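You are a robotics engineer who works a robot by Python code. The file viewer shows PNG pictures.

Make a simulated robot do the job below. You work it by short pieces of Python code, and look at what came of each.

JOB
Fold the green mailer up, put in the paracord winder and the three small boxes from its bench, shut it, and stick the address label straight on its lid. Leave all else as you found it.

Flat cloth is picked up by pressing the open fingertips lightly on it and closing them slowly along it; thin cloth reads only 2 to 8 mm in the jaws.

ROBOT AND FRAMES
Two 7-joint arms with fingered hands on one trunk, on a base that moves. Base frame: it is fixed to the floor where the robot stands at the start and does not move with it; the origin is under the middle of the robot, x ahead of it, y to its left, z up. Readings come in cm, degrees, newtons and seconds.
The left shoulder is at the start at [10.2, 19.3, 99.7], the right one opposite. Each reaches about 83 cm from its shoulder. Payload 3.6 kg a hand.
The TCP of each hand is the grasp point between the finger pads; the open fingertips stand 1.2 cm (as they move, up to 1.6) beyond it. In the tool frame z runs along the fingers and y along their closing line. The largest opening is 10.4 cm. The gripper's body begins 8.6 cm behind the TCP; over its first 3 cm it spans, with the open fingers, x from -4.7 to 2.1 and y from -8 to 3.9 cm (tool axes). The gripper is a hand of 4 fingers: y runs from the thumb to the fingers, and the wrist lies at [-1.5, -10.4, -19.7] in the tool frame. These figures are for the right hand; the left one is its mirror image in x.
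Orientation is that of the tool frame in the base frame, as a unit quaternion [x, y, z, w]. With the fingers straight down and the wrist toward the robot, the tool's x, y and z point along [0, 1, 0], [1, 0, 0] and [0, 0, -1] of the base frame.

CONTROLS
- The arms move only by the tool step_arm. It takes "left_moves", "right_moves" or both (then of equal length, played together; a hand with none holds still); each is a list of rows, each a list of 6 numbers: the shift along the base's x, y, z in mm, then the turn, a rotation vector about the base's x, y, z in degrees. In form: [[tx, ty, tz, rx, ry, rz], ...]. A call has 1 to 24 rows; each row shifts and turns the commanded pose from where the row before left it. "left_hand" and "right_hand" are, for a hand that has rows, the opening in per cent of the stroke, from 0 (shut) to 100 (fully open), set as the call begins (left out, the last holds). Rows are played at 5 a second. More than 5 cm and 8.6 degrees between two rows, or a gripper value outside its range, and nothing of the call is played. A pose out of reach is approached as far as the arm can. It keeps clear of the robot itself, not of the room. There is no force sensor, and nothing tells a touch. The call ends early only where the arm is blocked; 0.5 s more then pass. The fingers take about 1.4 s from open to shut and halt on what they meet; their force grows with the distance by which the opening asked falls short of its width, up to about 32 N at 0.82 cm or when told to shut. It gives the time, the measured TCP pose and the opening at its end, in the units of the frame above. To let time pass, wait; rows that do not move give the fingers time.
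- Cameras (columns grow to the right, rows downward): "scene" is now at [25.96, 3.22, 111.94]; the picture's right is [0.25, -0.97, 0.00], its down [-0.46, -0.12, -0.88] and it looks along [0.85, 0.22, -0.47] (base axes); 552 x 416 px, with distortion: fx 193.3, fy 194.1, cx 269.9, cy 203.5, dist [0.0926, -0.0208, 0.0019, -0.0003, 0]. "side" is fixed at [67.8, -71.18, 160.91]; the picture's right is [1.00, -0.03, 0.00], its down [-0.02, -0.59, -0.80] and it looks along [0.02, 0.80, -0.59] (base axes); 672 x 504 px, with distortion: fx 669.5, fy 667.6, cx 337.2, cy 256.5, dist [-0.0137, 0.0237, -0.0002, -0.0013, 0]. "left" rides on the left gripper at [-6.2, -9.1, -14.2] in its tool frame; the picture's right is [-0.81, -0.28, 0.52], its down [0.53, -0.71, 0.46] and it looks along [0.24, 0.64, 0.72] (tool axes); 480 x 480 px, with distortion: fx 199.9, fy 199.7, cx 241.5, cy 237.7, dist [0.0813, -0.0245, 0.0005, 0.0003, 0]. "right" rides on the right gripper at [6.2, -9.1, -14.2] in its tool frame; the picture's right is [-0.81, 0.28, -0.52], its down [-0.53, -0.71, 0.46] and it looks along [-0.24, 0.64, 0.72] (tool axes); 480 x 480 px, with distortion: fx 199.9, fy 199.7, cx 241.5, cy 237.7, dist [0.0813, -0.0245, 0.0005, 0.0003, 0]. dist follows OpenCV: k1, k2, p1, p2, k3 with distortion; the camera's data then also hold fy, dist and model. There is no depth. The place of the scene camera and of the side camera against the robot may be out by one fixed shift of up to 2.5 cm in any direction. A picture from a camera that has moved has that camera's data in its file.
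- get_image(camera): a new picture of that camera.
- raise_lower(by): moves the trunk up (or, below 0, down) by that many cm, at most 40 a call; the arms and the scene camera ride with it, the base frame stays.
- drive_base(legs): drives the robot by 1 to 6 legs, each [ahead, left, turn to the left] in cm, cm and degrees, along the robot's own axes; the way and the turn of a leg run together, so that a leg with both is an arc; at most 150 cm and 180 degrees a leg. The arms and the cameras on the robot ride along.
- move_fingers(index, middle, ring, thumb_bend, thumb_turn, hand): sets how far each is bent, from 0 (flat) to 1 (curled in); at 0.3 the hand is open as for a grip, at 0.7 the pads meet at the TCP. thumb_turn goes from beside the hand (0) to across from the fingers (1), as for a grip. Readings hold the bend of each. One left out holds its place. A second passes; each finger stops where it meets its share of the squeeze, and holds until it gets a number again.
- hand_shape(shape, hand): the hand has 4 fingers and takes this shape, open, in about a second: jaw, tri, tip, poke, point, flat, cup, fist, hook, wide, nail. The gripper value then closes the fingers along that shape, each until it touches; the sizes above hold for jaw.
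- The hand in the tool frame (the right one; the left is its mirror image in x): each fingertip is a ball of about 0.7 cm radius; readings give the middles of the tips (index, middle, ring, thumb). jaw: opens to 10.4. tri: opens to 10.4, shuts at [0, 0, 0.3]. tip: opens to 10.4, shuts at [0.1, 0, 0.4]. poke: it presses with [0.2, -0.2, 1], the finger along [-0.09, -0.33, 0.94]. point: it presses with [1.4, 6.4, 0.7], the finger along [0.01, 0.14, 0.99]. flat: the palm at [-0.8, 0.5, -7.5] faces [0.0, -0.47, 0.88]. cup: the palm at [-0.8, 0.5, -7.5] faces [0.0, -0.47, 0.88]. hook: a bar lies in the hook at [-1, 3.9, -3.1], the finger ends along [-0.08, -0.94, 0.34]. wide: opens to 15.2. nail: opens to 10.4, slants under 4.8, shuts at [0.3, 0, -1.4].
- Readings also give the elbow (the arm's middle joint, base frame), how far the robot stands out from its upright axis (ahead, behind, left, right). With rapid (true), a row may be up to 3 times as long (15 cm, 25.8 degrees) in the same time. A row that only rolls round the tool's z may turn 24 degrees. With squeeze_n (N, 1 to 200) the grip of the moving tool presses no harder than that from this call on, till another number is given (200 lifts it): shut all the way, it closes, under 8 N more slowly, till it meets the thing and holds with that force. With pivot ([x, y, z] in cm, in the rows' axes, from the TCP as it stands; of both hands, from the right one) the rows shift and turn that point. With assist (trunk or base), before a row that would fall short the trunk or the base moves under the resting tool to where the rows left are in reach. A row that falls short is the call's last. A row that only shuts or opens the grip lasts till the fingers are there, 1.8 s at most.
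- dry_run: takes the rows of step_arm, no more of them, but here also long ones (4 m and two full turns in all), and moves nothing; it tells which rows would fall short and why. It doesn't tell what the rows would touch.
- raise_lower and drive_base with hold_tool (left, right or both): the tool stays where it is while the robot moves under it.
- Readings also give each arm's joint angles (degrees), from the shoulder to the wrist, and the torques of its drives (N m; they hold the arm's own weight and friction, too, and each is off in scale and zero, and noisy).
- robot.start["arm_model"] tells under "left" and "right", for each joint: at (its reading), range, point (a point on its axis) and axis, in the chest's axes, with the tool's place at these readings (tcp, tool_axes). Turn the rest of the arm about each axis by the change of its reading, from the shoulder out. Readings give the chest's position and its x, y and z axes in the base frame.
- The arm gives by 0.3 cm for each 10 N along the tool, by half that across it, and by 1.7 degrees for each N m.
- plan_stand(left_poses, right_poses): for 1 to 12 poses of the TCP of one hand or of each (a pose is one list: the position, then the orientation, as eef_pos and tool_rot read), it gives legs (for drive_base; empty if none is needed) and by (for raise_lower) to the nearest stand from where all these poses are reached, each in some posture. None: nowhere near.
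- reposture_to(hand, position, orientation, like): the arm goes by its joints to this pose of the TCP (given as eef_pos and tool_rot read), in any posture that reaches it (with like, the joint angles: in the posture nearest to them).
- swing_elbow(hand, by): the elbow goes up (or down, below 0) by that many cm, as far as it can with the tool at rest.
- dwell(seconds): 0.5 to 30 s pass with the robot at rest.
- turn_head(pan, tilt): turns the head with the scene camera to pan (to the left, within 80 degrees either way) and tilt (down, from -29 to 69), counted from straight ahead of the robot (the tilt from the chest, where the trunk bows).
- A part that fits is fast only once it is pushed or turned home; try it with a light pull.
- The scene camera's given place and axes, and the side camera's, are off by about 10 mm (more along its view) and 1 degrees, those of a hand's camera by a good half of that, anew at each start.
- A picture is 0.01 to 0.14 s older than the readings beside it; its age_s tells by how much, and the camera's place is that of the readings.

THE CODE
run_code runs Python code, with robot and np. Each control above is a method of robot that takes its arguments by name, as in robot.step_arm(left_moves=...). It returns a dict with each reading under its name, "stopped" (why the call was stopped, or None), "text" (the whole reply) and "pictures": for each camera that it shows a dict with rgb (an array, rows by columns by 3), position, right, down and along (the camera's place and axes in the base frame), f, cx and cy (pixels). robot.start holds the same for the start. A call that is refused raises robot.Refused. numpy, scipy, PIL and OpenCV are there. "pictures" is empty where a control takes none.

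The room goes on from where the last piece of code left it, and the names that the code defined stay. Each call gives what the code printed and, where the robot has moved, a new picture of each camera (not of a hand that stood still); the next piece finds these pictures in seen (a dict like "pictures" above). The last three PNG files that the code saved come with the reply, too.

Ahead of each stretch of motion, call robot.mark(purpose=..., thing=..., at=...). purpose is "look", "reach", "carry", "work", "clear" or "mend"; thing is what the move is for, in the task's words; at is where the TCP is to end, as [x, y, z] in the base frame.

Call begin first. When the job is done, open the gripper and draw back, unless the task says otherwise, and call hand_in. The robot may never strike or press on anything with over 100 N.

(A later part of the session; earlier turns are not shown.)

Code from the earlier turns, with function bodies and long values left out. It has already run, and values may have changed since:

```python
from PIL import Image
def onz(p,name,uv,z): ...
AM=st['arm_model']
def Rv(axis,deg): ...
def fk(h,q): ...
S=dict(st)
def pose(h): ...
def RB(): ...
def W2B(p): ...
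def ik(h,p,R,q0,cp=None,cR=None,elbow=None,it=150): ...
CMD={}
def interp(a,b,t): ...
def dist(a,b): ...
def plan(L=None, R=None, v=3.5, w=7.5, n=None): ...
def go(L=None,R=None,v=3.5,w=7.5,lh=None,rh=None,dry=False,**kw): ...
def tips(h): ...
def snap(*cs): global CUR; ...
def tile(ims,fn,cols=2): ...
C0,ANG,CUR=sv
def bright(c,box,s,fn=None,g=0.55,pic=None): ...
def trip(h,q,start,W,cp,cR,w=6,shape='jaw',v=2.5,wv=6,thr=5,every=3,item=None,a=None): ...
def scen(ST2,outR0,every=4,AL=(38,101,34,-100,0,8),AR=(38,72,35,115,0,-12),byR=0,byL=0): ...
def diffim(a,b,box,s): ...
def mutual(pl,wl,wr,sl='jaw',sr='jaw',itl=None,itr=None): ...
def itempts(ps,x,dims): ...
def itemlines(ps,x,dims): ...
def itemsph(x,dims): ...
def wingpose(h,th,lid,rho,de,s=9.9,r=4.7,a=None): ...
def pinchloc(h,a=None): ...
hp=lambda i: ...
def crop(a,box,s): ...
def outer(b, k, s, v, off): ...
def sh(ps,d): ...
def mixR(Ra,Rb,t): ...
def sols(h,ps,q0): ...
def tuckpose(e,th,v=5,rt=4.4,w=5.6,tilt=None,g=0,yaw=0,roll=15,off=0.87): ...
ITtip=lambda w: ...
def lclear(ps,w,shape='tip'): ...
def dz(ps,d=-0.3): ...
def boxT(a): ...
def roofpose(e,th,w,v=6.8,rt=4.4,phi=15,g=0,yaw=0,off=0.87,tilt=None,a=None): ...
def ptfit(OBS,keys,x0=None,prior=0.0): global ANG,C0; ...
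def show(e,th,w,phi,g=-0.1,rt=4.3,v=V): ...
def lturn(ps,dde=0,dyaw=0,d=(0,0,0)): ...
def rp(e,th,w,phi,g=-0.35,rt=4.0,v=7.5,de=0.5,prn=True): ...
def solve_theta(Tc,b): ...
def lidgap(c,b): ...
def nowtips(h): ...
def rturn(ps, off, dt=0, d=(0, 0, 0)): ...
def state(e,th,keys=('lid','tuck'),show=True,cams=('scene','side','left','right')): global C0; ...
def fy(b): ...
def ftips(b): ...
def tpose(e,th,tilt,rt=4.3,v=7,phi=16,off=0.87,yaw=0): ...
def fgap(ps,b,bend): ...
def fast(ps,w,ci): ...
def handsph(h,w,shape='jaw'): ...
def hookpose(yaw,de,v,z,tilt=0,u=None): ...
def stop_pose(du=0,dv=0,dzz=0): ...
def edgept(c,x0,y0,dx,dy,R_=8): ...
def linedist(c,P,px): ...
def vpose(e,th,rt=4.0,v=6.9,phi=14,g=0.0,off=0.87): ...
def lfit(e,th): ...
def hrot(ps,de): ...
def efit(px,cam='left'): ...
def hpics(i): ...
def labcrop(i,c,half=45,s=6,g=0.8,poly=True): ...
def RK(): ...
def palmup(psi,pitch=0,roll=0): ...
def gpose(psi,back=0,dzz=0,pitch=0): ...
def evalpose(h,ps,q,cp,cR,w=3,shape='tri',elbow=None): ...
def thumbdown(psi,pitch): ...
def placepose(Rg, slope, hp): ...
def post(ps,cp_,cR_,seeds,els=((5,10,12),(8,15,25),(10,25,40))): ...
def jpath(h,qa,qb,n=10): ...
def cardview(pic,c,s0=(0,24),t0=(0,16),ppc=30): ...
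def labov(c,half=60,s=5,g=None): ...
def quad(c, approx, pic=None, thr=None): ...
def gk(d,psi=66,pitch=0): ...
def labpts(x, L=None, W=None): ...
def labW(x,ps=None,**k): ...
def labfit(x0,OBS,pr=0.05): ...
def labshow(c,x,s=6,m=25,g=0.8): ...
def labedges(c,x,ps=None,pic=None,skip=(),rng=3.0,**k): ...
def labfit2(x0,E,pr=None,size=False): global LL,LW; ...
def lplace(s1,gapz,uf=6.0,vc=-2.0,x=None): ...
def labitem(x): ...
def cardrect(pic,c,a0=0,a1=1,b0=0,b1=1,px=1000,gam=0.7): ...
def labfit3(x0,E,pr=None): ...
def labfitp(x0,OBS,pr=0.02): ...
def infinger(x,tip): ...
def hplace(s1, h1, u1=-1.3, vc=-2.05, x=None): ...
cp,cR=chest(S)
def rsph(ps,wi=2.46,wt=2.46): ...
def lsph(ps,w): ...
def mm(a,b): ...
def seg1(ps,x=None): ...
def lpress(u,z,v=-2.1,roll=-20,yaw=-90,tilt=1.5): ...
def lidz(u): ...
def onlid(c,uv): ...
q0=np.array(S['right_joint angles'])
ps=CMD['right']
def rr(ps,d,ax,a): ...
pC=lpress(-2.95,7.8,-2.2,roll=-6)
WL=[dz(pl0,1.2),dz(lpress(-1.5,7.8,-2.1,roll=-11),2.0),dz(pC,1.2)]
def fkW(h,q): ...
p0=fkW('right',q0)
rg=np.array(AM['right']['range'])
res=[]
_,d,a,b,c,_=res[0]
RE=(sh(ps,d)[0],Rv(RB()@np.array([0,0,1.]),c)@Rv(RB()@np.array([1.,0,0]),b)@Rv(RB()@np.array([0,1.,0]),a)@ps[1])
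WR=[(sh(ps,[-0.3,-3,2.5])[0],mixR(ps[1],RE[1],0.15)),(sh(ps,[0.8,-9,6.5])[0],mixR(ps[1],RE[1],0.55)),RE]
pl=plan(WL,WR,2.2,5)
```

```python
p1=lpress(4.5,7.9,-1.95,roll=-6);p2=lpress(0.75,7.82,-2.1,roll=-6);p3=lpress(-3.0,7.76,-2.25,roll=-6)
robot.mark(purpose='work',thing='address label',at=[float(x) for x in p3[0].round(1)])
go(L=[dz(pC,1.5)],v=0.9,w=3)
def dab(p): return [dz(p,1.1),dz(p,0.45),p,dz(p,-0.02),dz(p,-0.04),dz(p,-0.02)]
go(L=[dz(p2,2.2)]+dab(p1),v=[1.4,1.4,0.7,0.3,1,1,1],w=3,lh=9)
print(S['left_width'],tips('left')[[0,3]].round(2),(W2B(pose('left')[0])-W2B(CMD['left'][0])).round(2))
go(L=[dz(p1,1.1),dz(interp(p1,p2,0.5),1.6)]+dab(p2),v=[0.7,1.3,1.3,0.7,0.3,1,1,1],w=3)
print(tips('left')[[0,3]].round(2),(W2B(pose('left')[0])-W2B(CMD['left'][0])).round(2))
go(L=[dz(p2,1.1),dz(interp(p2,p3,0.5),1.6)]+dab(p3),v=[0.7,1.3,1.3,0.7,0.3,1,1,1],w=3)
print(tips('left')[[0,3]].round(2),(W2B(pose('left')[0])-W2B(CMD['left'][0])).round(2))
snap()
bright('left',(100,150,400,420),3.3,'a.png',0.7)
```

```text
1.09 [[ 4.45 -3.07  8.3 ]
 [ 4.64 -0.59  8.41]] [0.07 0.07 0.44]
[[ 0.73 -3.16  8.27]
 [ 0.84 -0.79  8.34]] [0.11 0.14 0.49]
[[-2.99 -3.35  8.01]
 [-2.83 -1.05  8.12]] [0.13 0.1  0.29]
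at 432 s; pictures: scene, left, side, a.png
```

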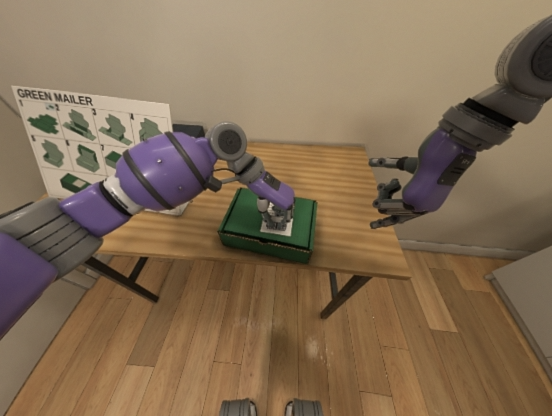

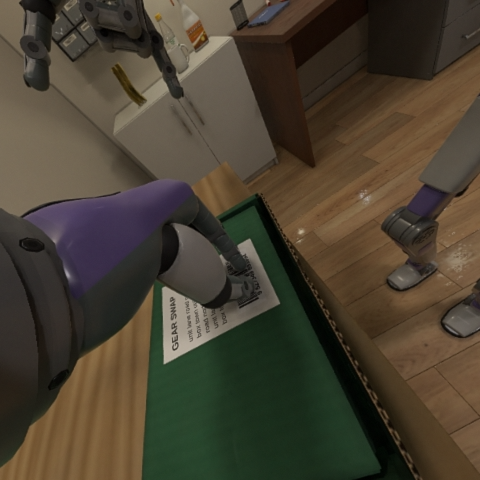

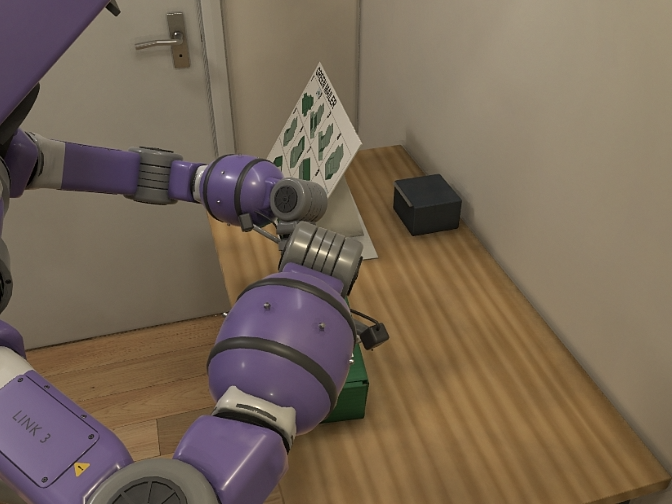

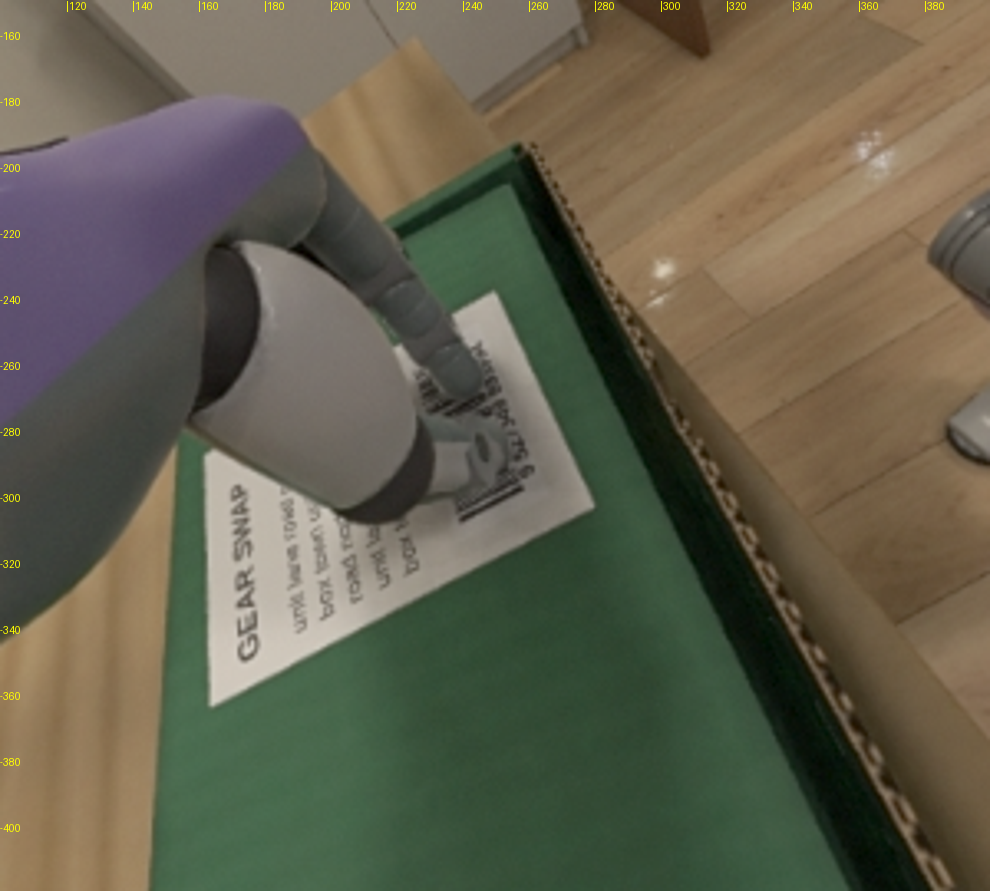

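```python
pl0=CMD['left'];ql0=np.array(S['left_joint angles'])
LE=lpress(-7,26,10,roll=0,yaw=-80,tilt=8)
WL=[dz(pl0,3),LE]
trip('left',ql0,pl0,WL,cp,cR,w=10,shape='tip',every=3,thr=10)
r=go(L=WL,v=2.5,dry=True)
assert 'every row is in reach' in r['text']
robot.mark(purpose='clear',thing='address label',at=[float(x) for x in LE[0].round(1)])
go(L=WL[:1],v=1.0)
go(L=WL[1:],v=2.6,w=5,lh=100)
snap()
print(S['left_width'],S['right_width'],W2B(pose('left')[0]),W2B(pose('right')[0]))
Image.fromarray(CUR['left']['rgb']).resize((1200,1200),Image.BICUBIC).save('a.png');bright('scene',(200,170,330,280),8,'b.png',0.65)
```

```text
0 [ 6. 33. 10.] [ 84  26 -63  90  93 -78 -47]  el [-10.  64.  25.] box/thtip:1.2
3 [ 5. 36. 15.] [ 86  32 -59  97  97 -79 -43]  el [-11.  67.  27.] box/thtip:6.0
6 [ 5. 40. 20.] [ 87  41 -53 104 102 -80 -40]  el [-13.  71.  29.] 
9 [ 4. 44. 25.] [ 89  49 -47 108 108 -82 -39]  el [-16.  74.  31.] 
10 [ 3. 46. 26.] [ 89  51 -45 108 110 -82 -39]  el [-16.  75.  32.] 
worst {'box': (1.2, 'thtip', 0)}
dry 11 every row is in reach
left fingertips at the last pose, as now bent (base frame): [[56.6, 15.4, 106.1], [56.9, 17.8, 111.0], [58.3, 18.6, 111.7], [56.0, 17.7, 105.9]]
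9.69 9.13 [-6.93 10.1  26.43] [ -0.4  -20.32  21.34]
at 437 s; pictures: scene, left, side, a.png, b.png
```

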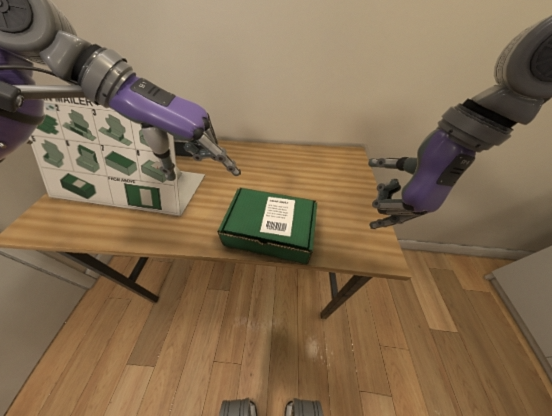

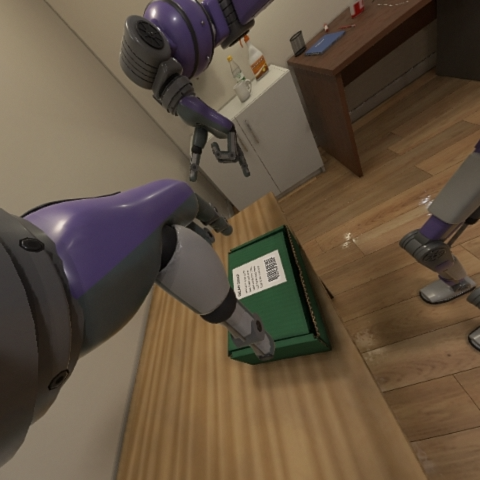

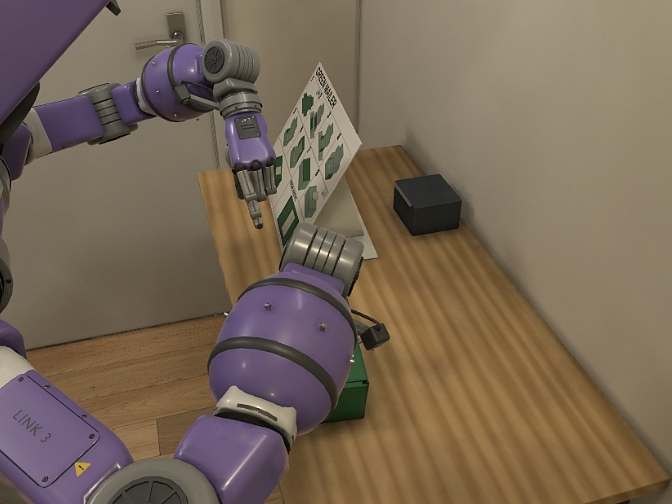

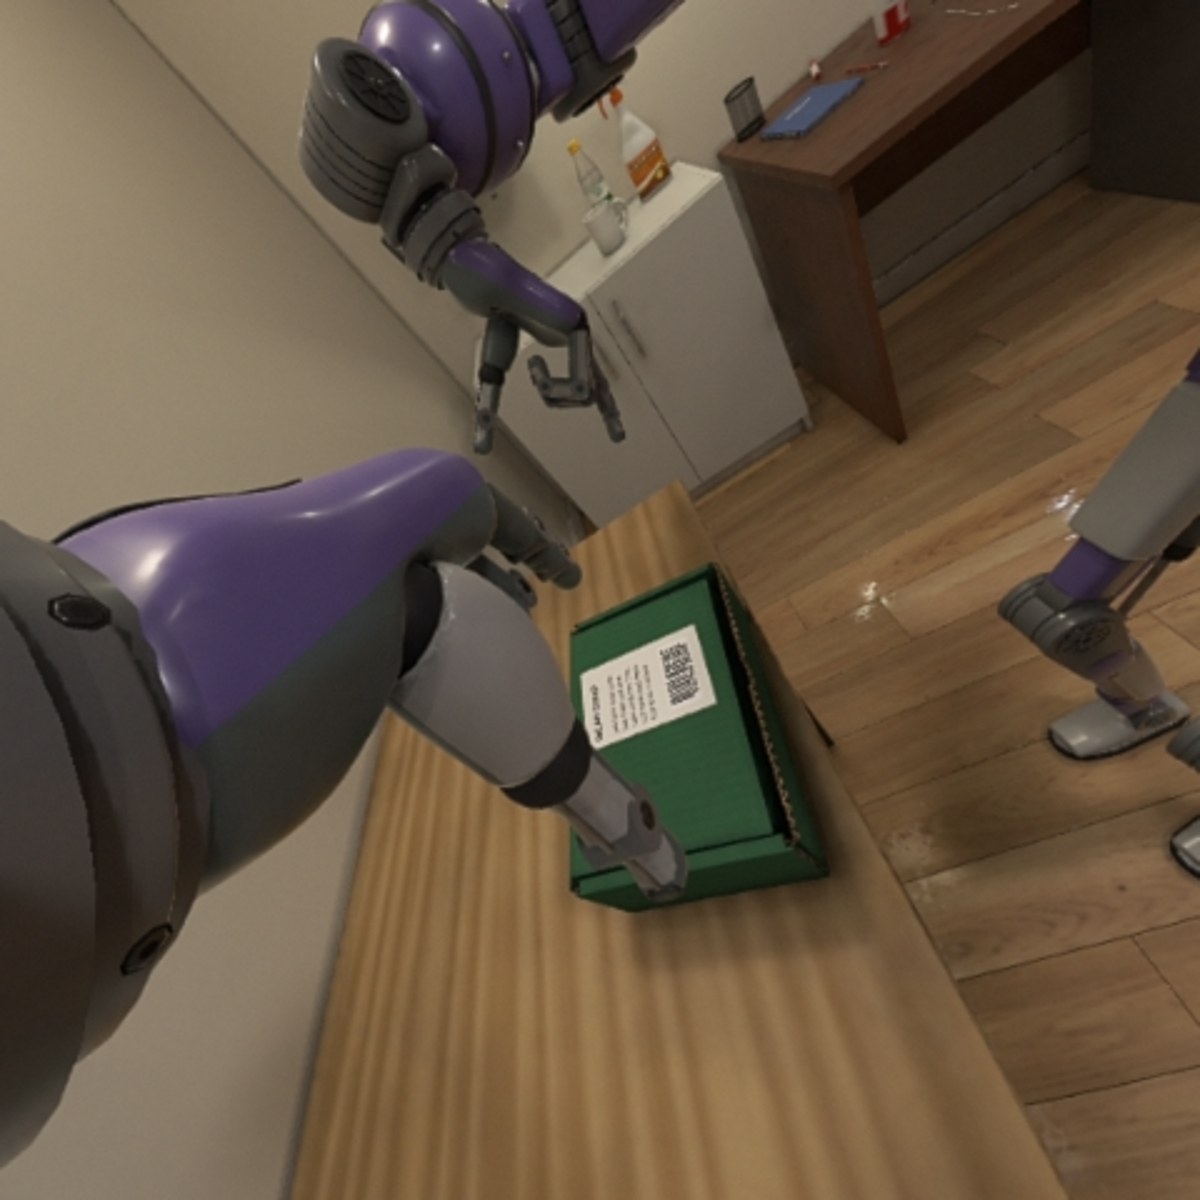

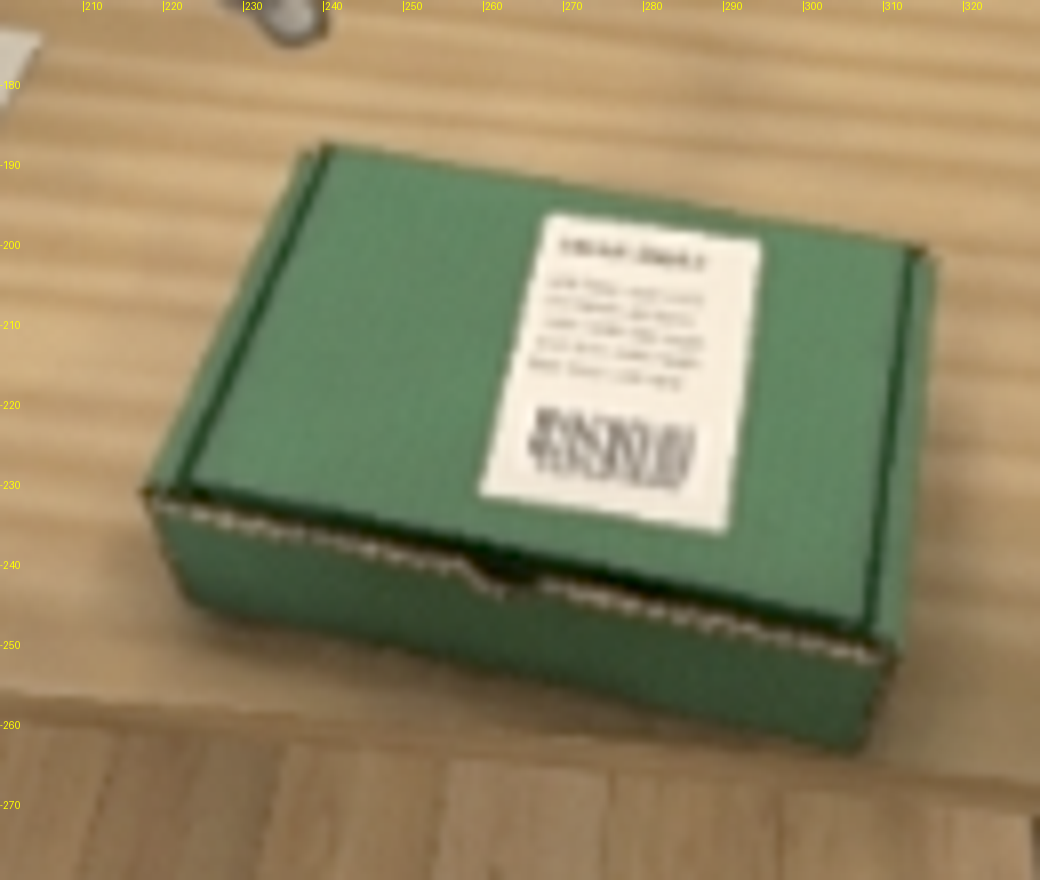

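```python
def angs4(P):
    P=np.array(P);e=[P[(i+1)%4]-P[i] for i in range(4)];return np.round([(np.degrees(np.arctan2(x[1],x[0]))+45)%90-45 for x in e],1)
qs=quad('scene',[[267.5,196],[294.8,199.3],[290.3,236],[259.3,231.3]]);Ps=W2B(onz(CUR['scene'],'scene',qs,79.95+7.55))[:,:2];print(Ps.round(2).tolist(),angs4(Ps),Ps.mean(0).round(2))
Pl=W2B(onz(CUR['scene'],'scene',np.array([[241,187.3],[312.5,200],[307.5,247.3],[223.3,229.5]]),79.95+7.55))[:,:2];print(Pl.round(2).tolist(),angs4(Pl),Pl.mean(0).round(2))
ql_=quad('left',[[232,269.5],[277.5,249.5],[286.5,281],[238,299.5]]);P_=W2B(onz(CUR['left'],'left',ql_,79.95+7.55))[:,:2];print(P_.round(2).tolist(),angs4(P_))
s0=robot.start['pictures']['side']['rgb']
tile([Image.fromarray(s0).crop((240,40,500,290)).resize((780,750)),Image.fromarray(CUR['side']['rgb']).crop((240,40,500,290)).resize((780,750))],'a.png',2)
Image.fromarray(s0).resize((1344,1008)).save('b.png')
bright('left',(215,210,345,375),6,'c.png',0.6)
```

```text
[[6.44, 1.9], [6.78, -5.82], [-4.92, -6.32], [-5.26, 1.3]] [2.5 2.5 2.5 2.9] [ 0.76 -2.24]
[[8.03, 10.46], [7.77, -10.66], [-6.93, -10.71], [-6.74, 10.21]] [-0.7  0.2 -0.5  1. ] [ 0.53 -0.17]
[[7.11, -5.63], [-4.56, -5.84], [-4.93, 1.72], [6.18, 2.0]] [1.  2.8 1.4 6.9]
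at 437 s; pictures: a.png, b.png, c.png
```

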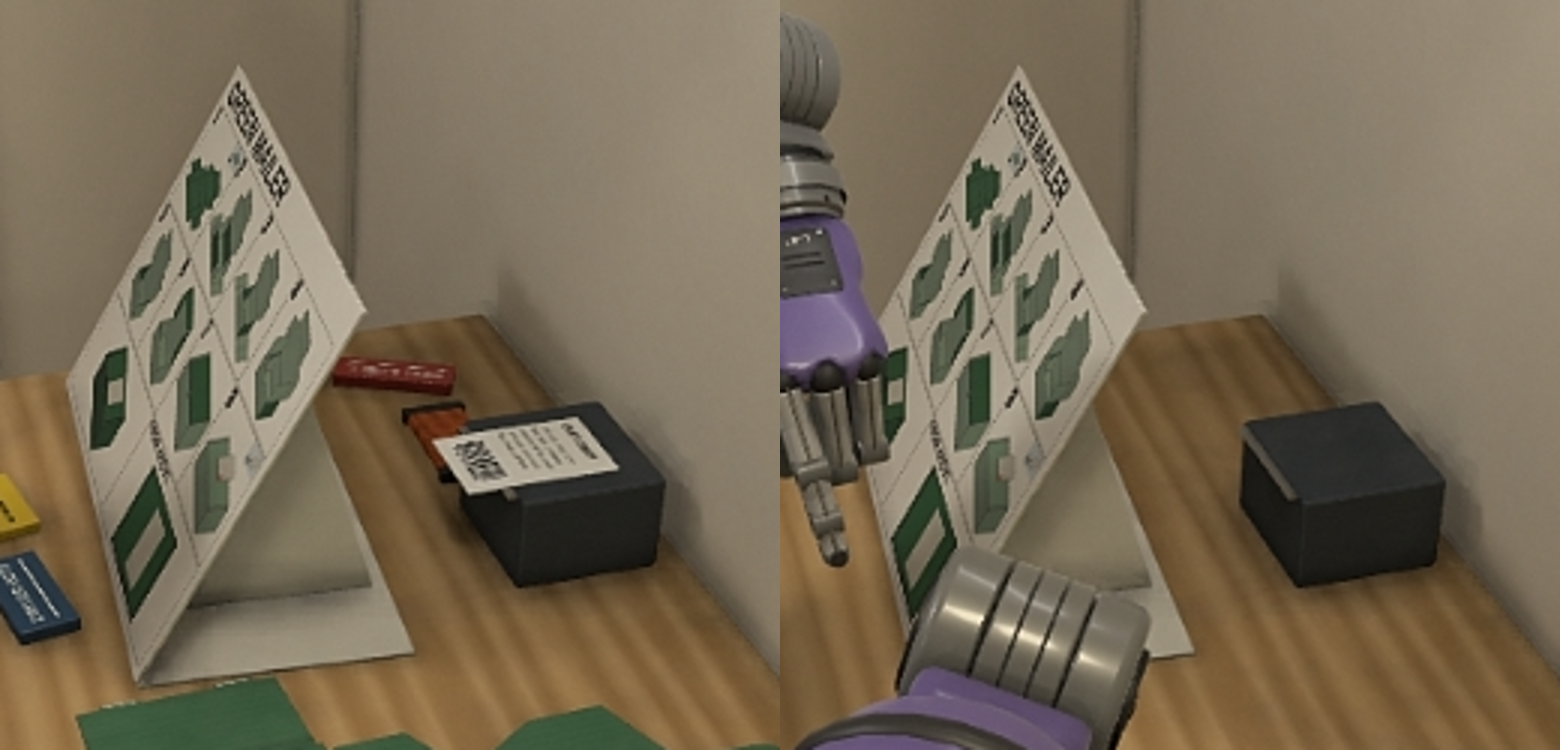

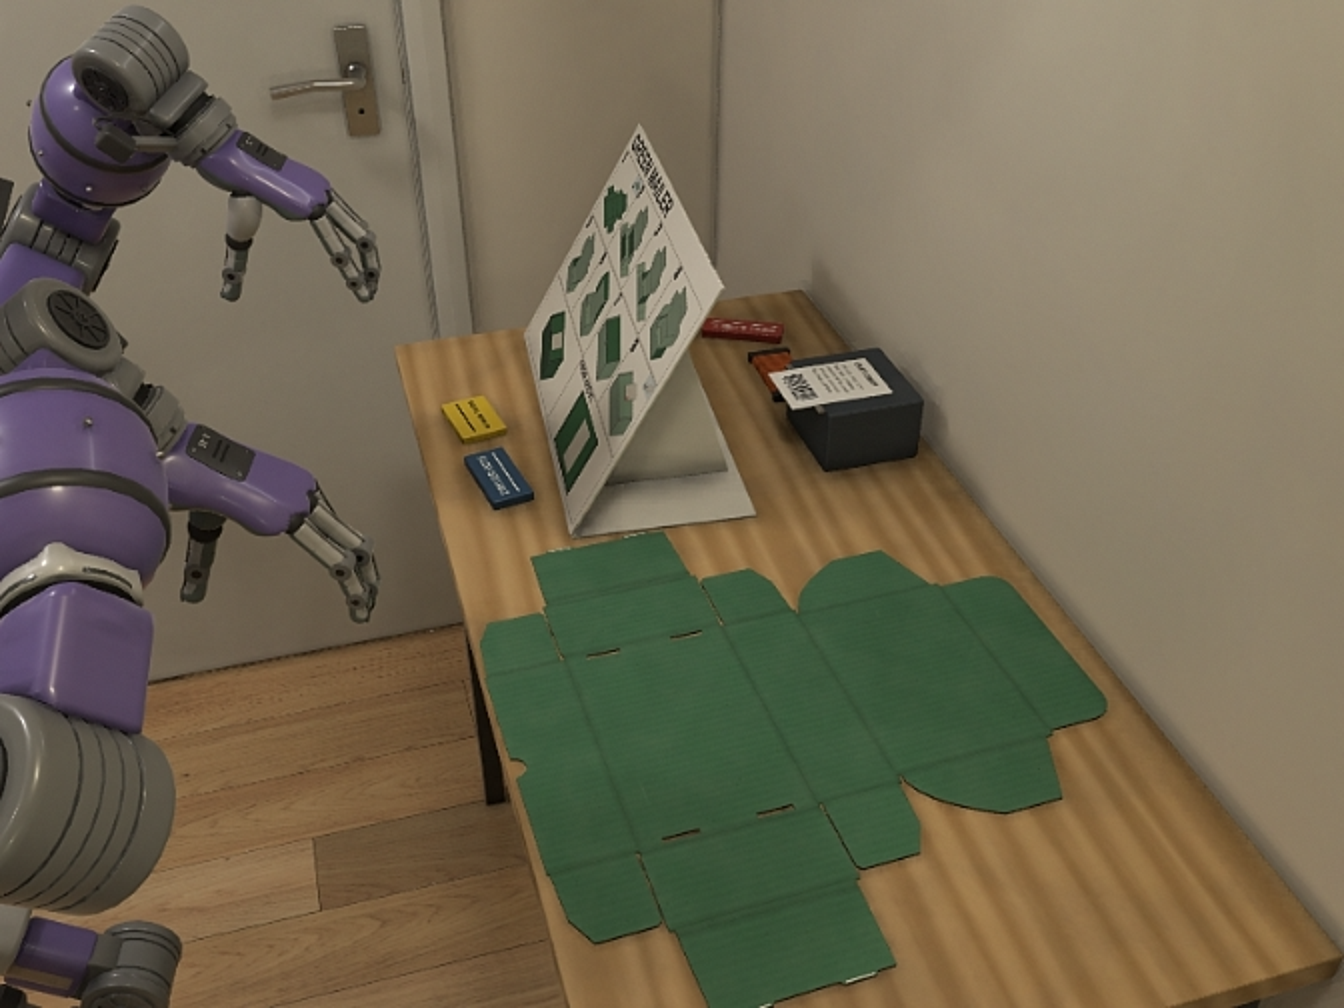

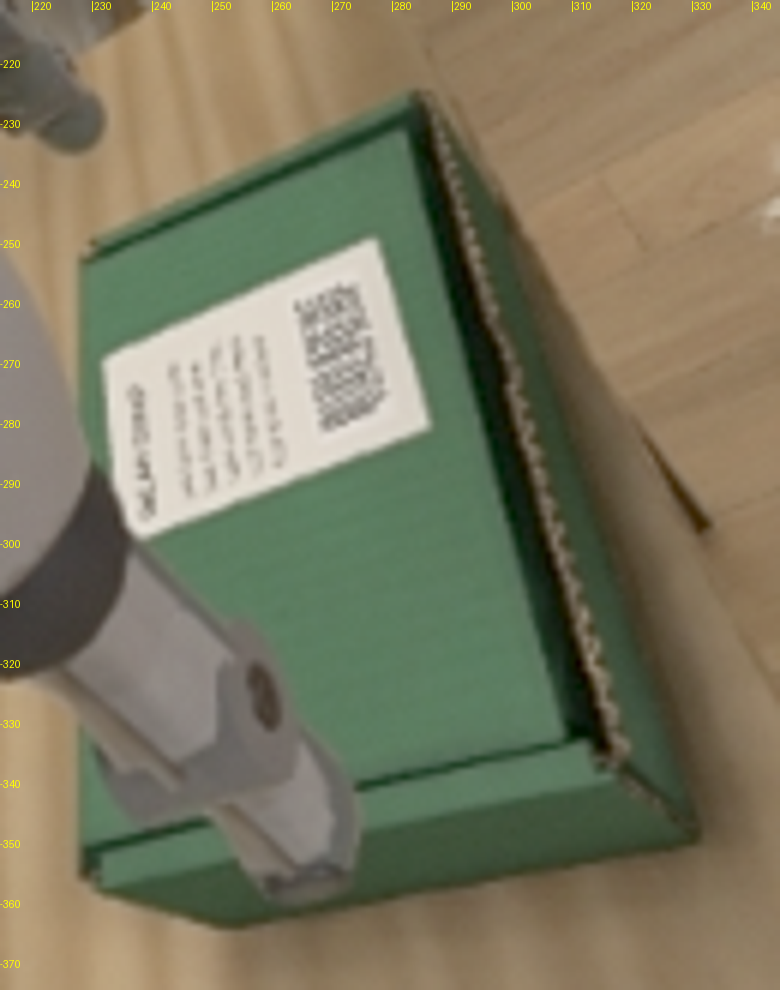

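Request:
hand_in()

```text
Handed in.
```

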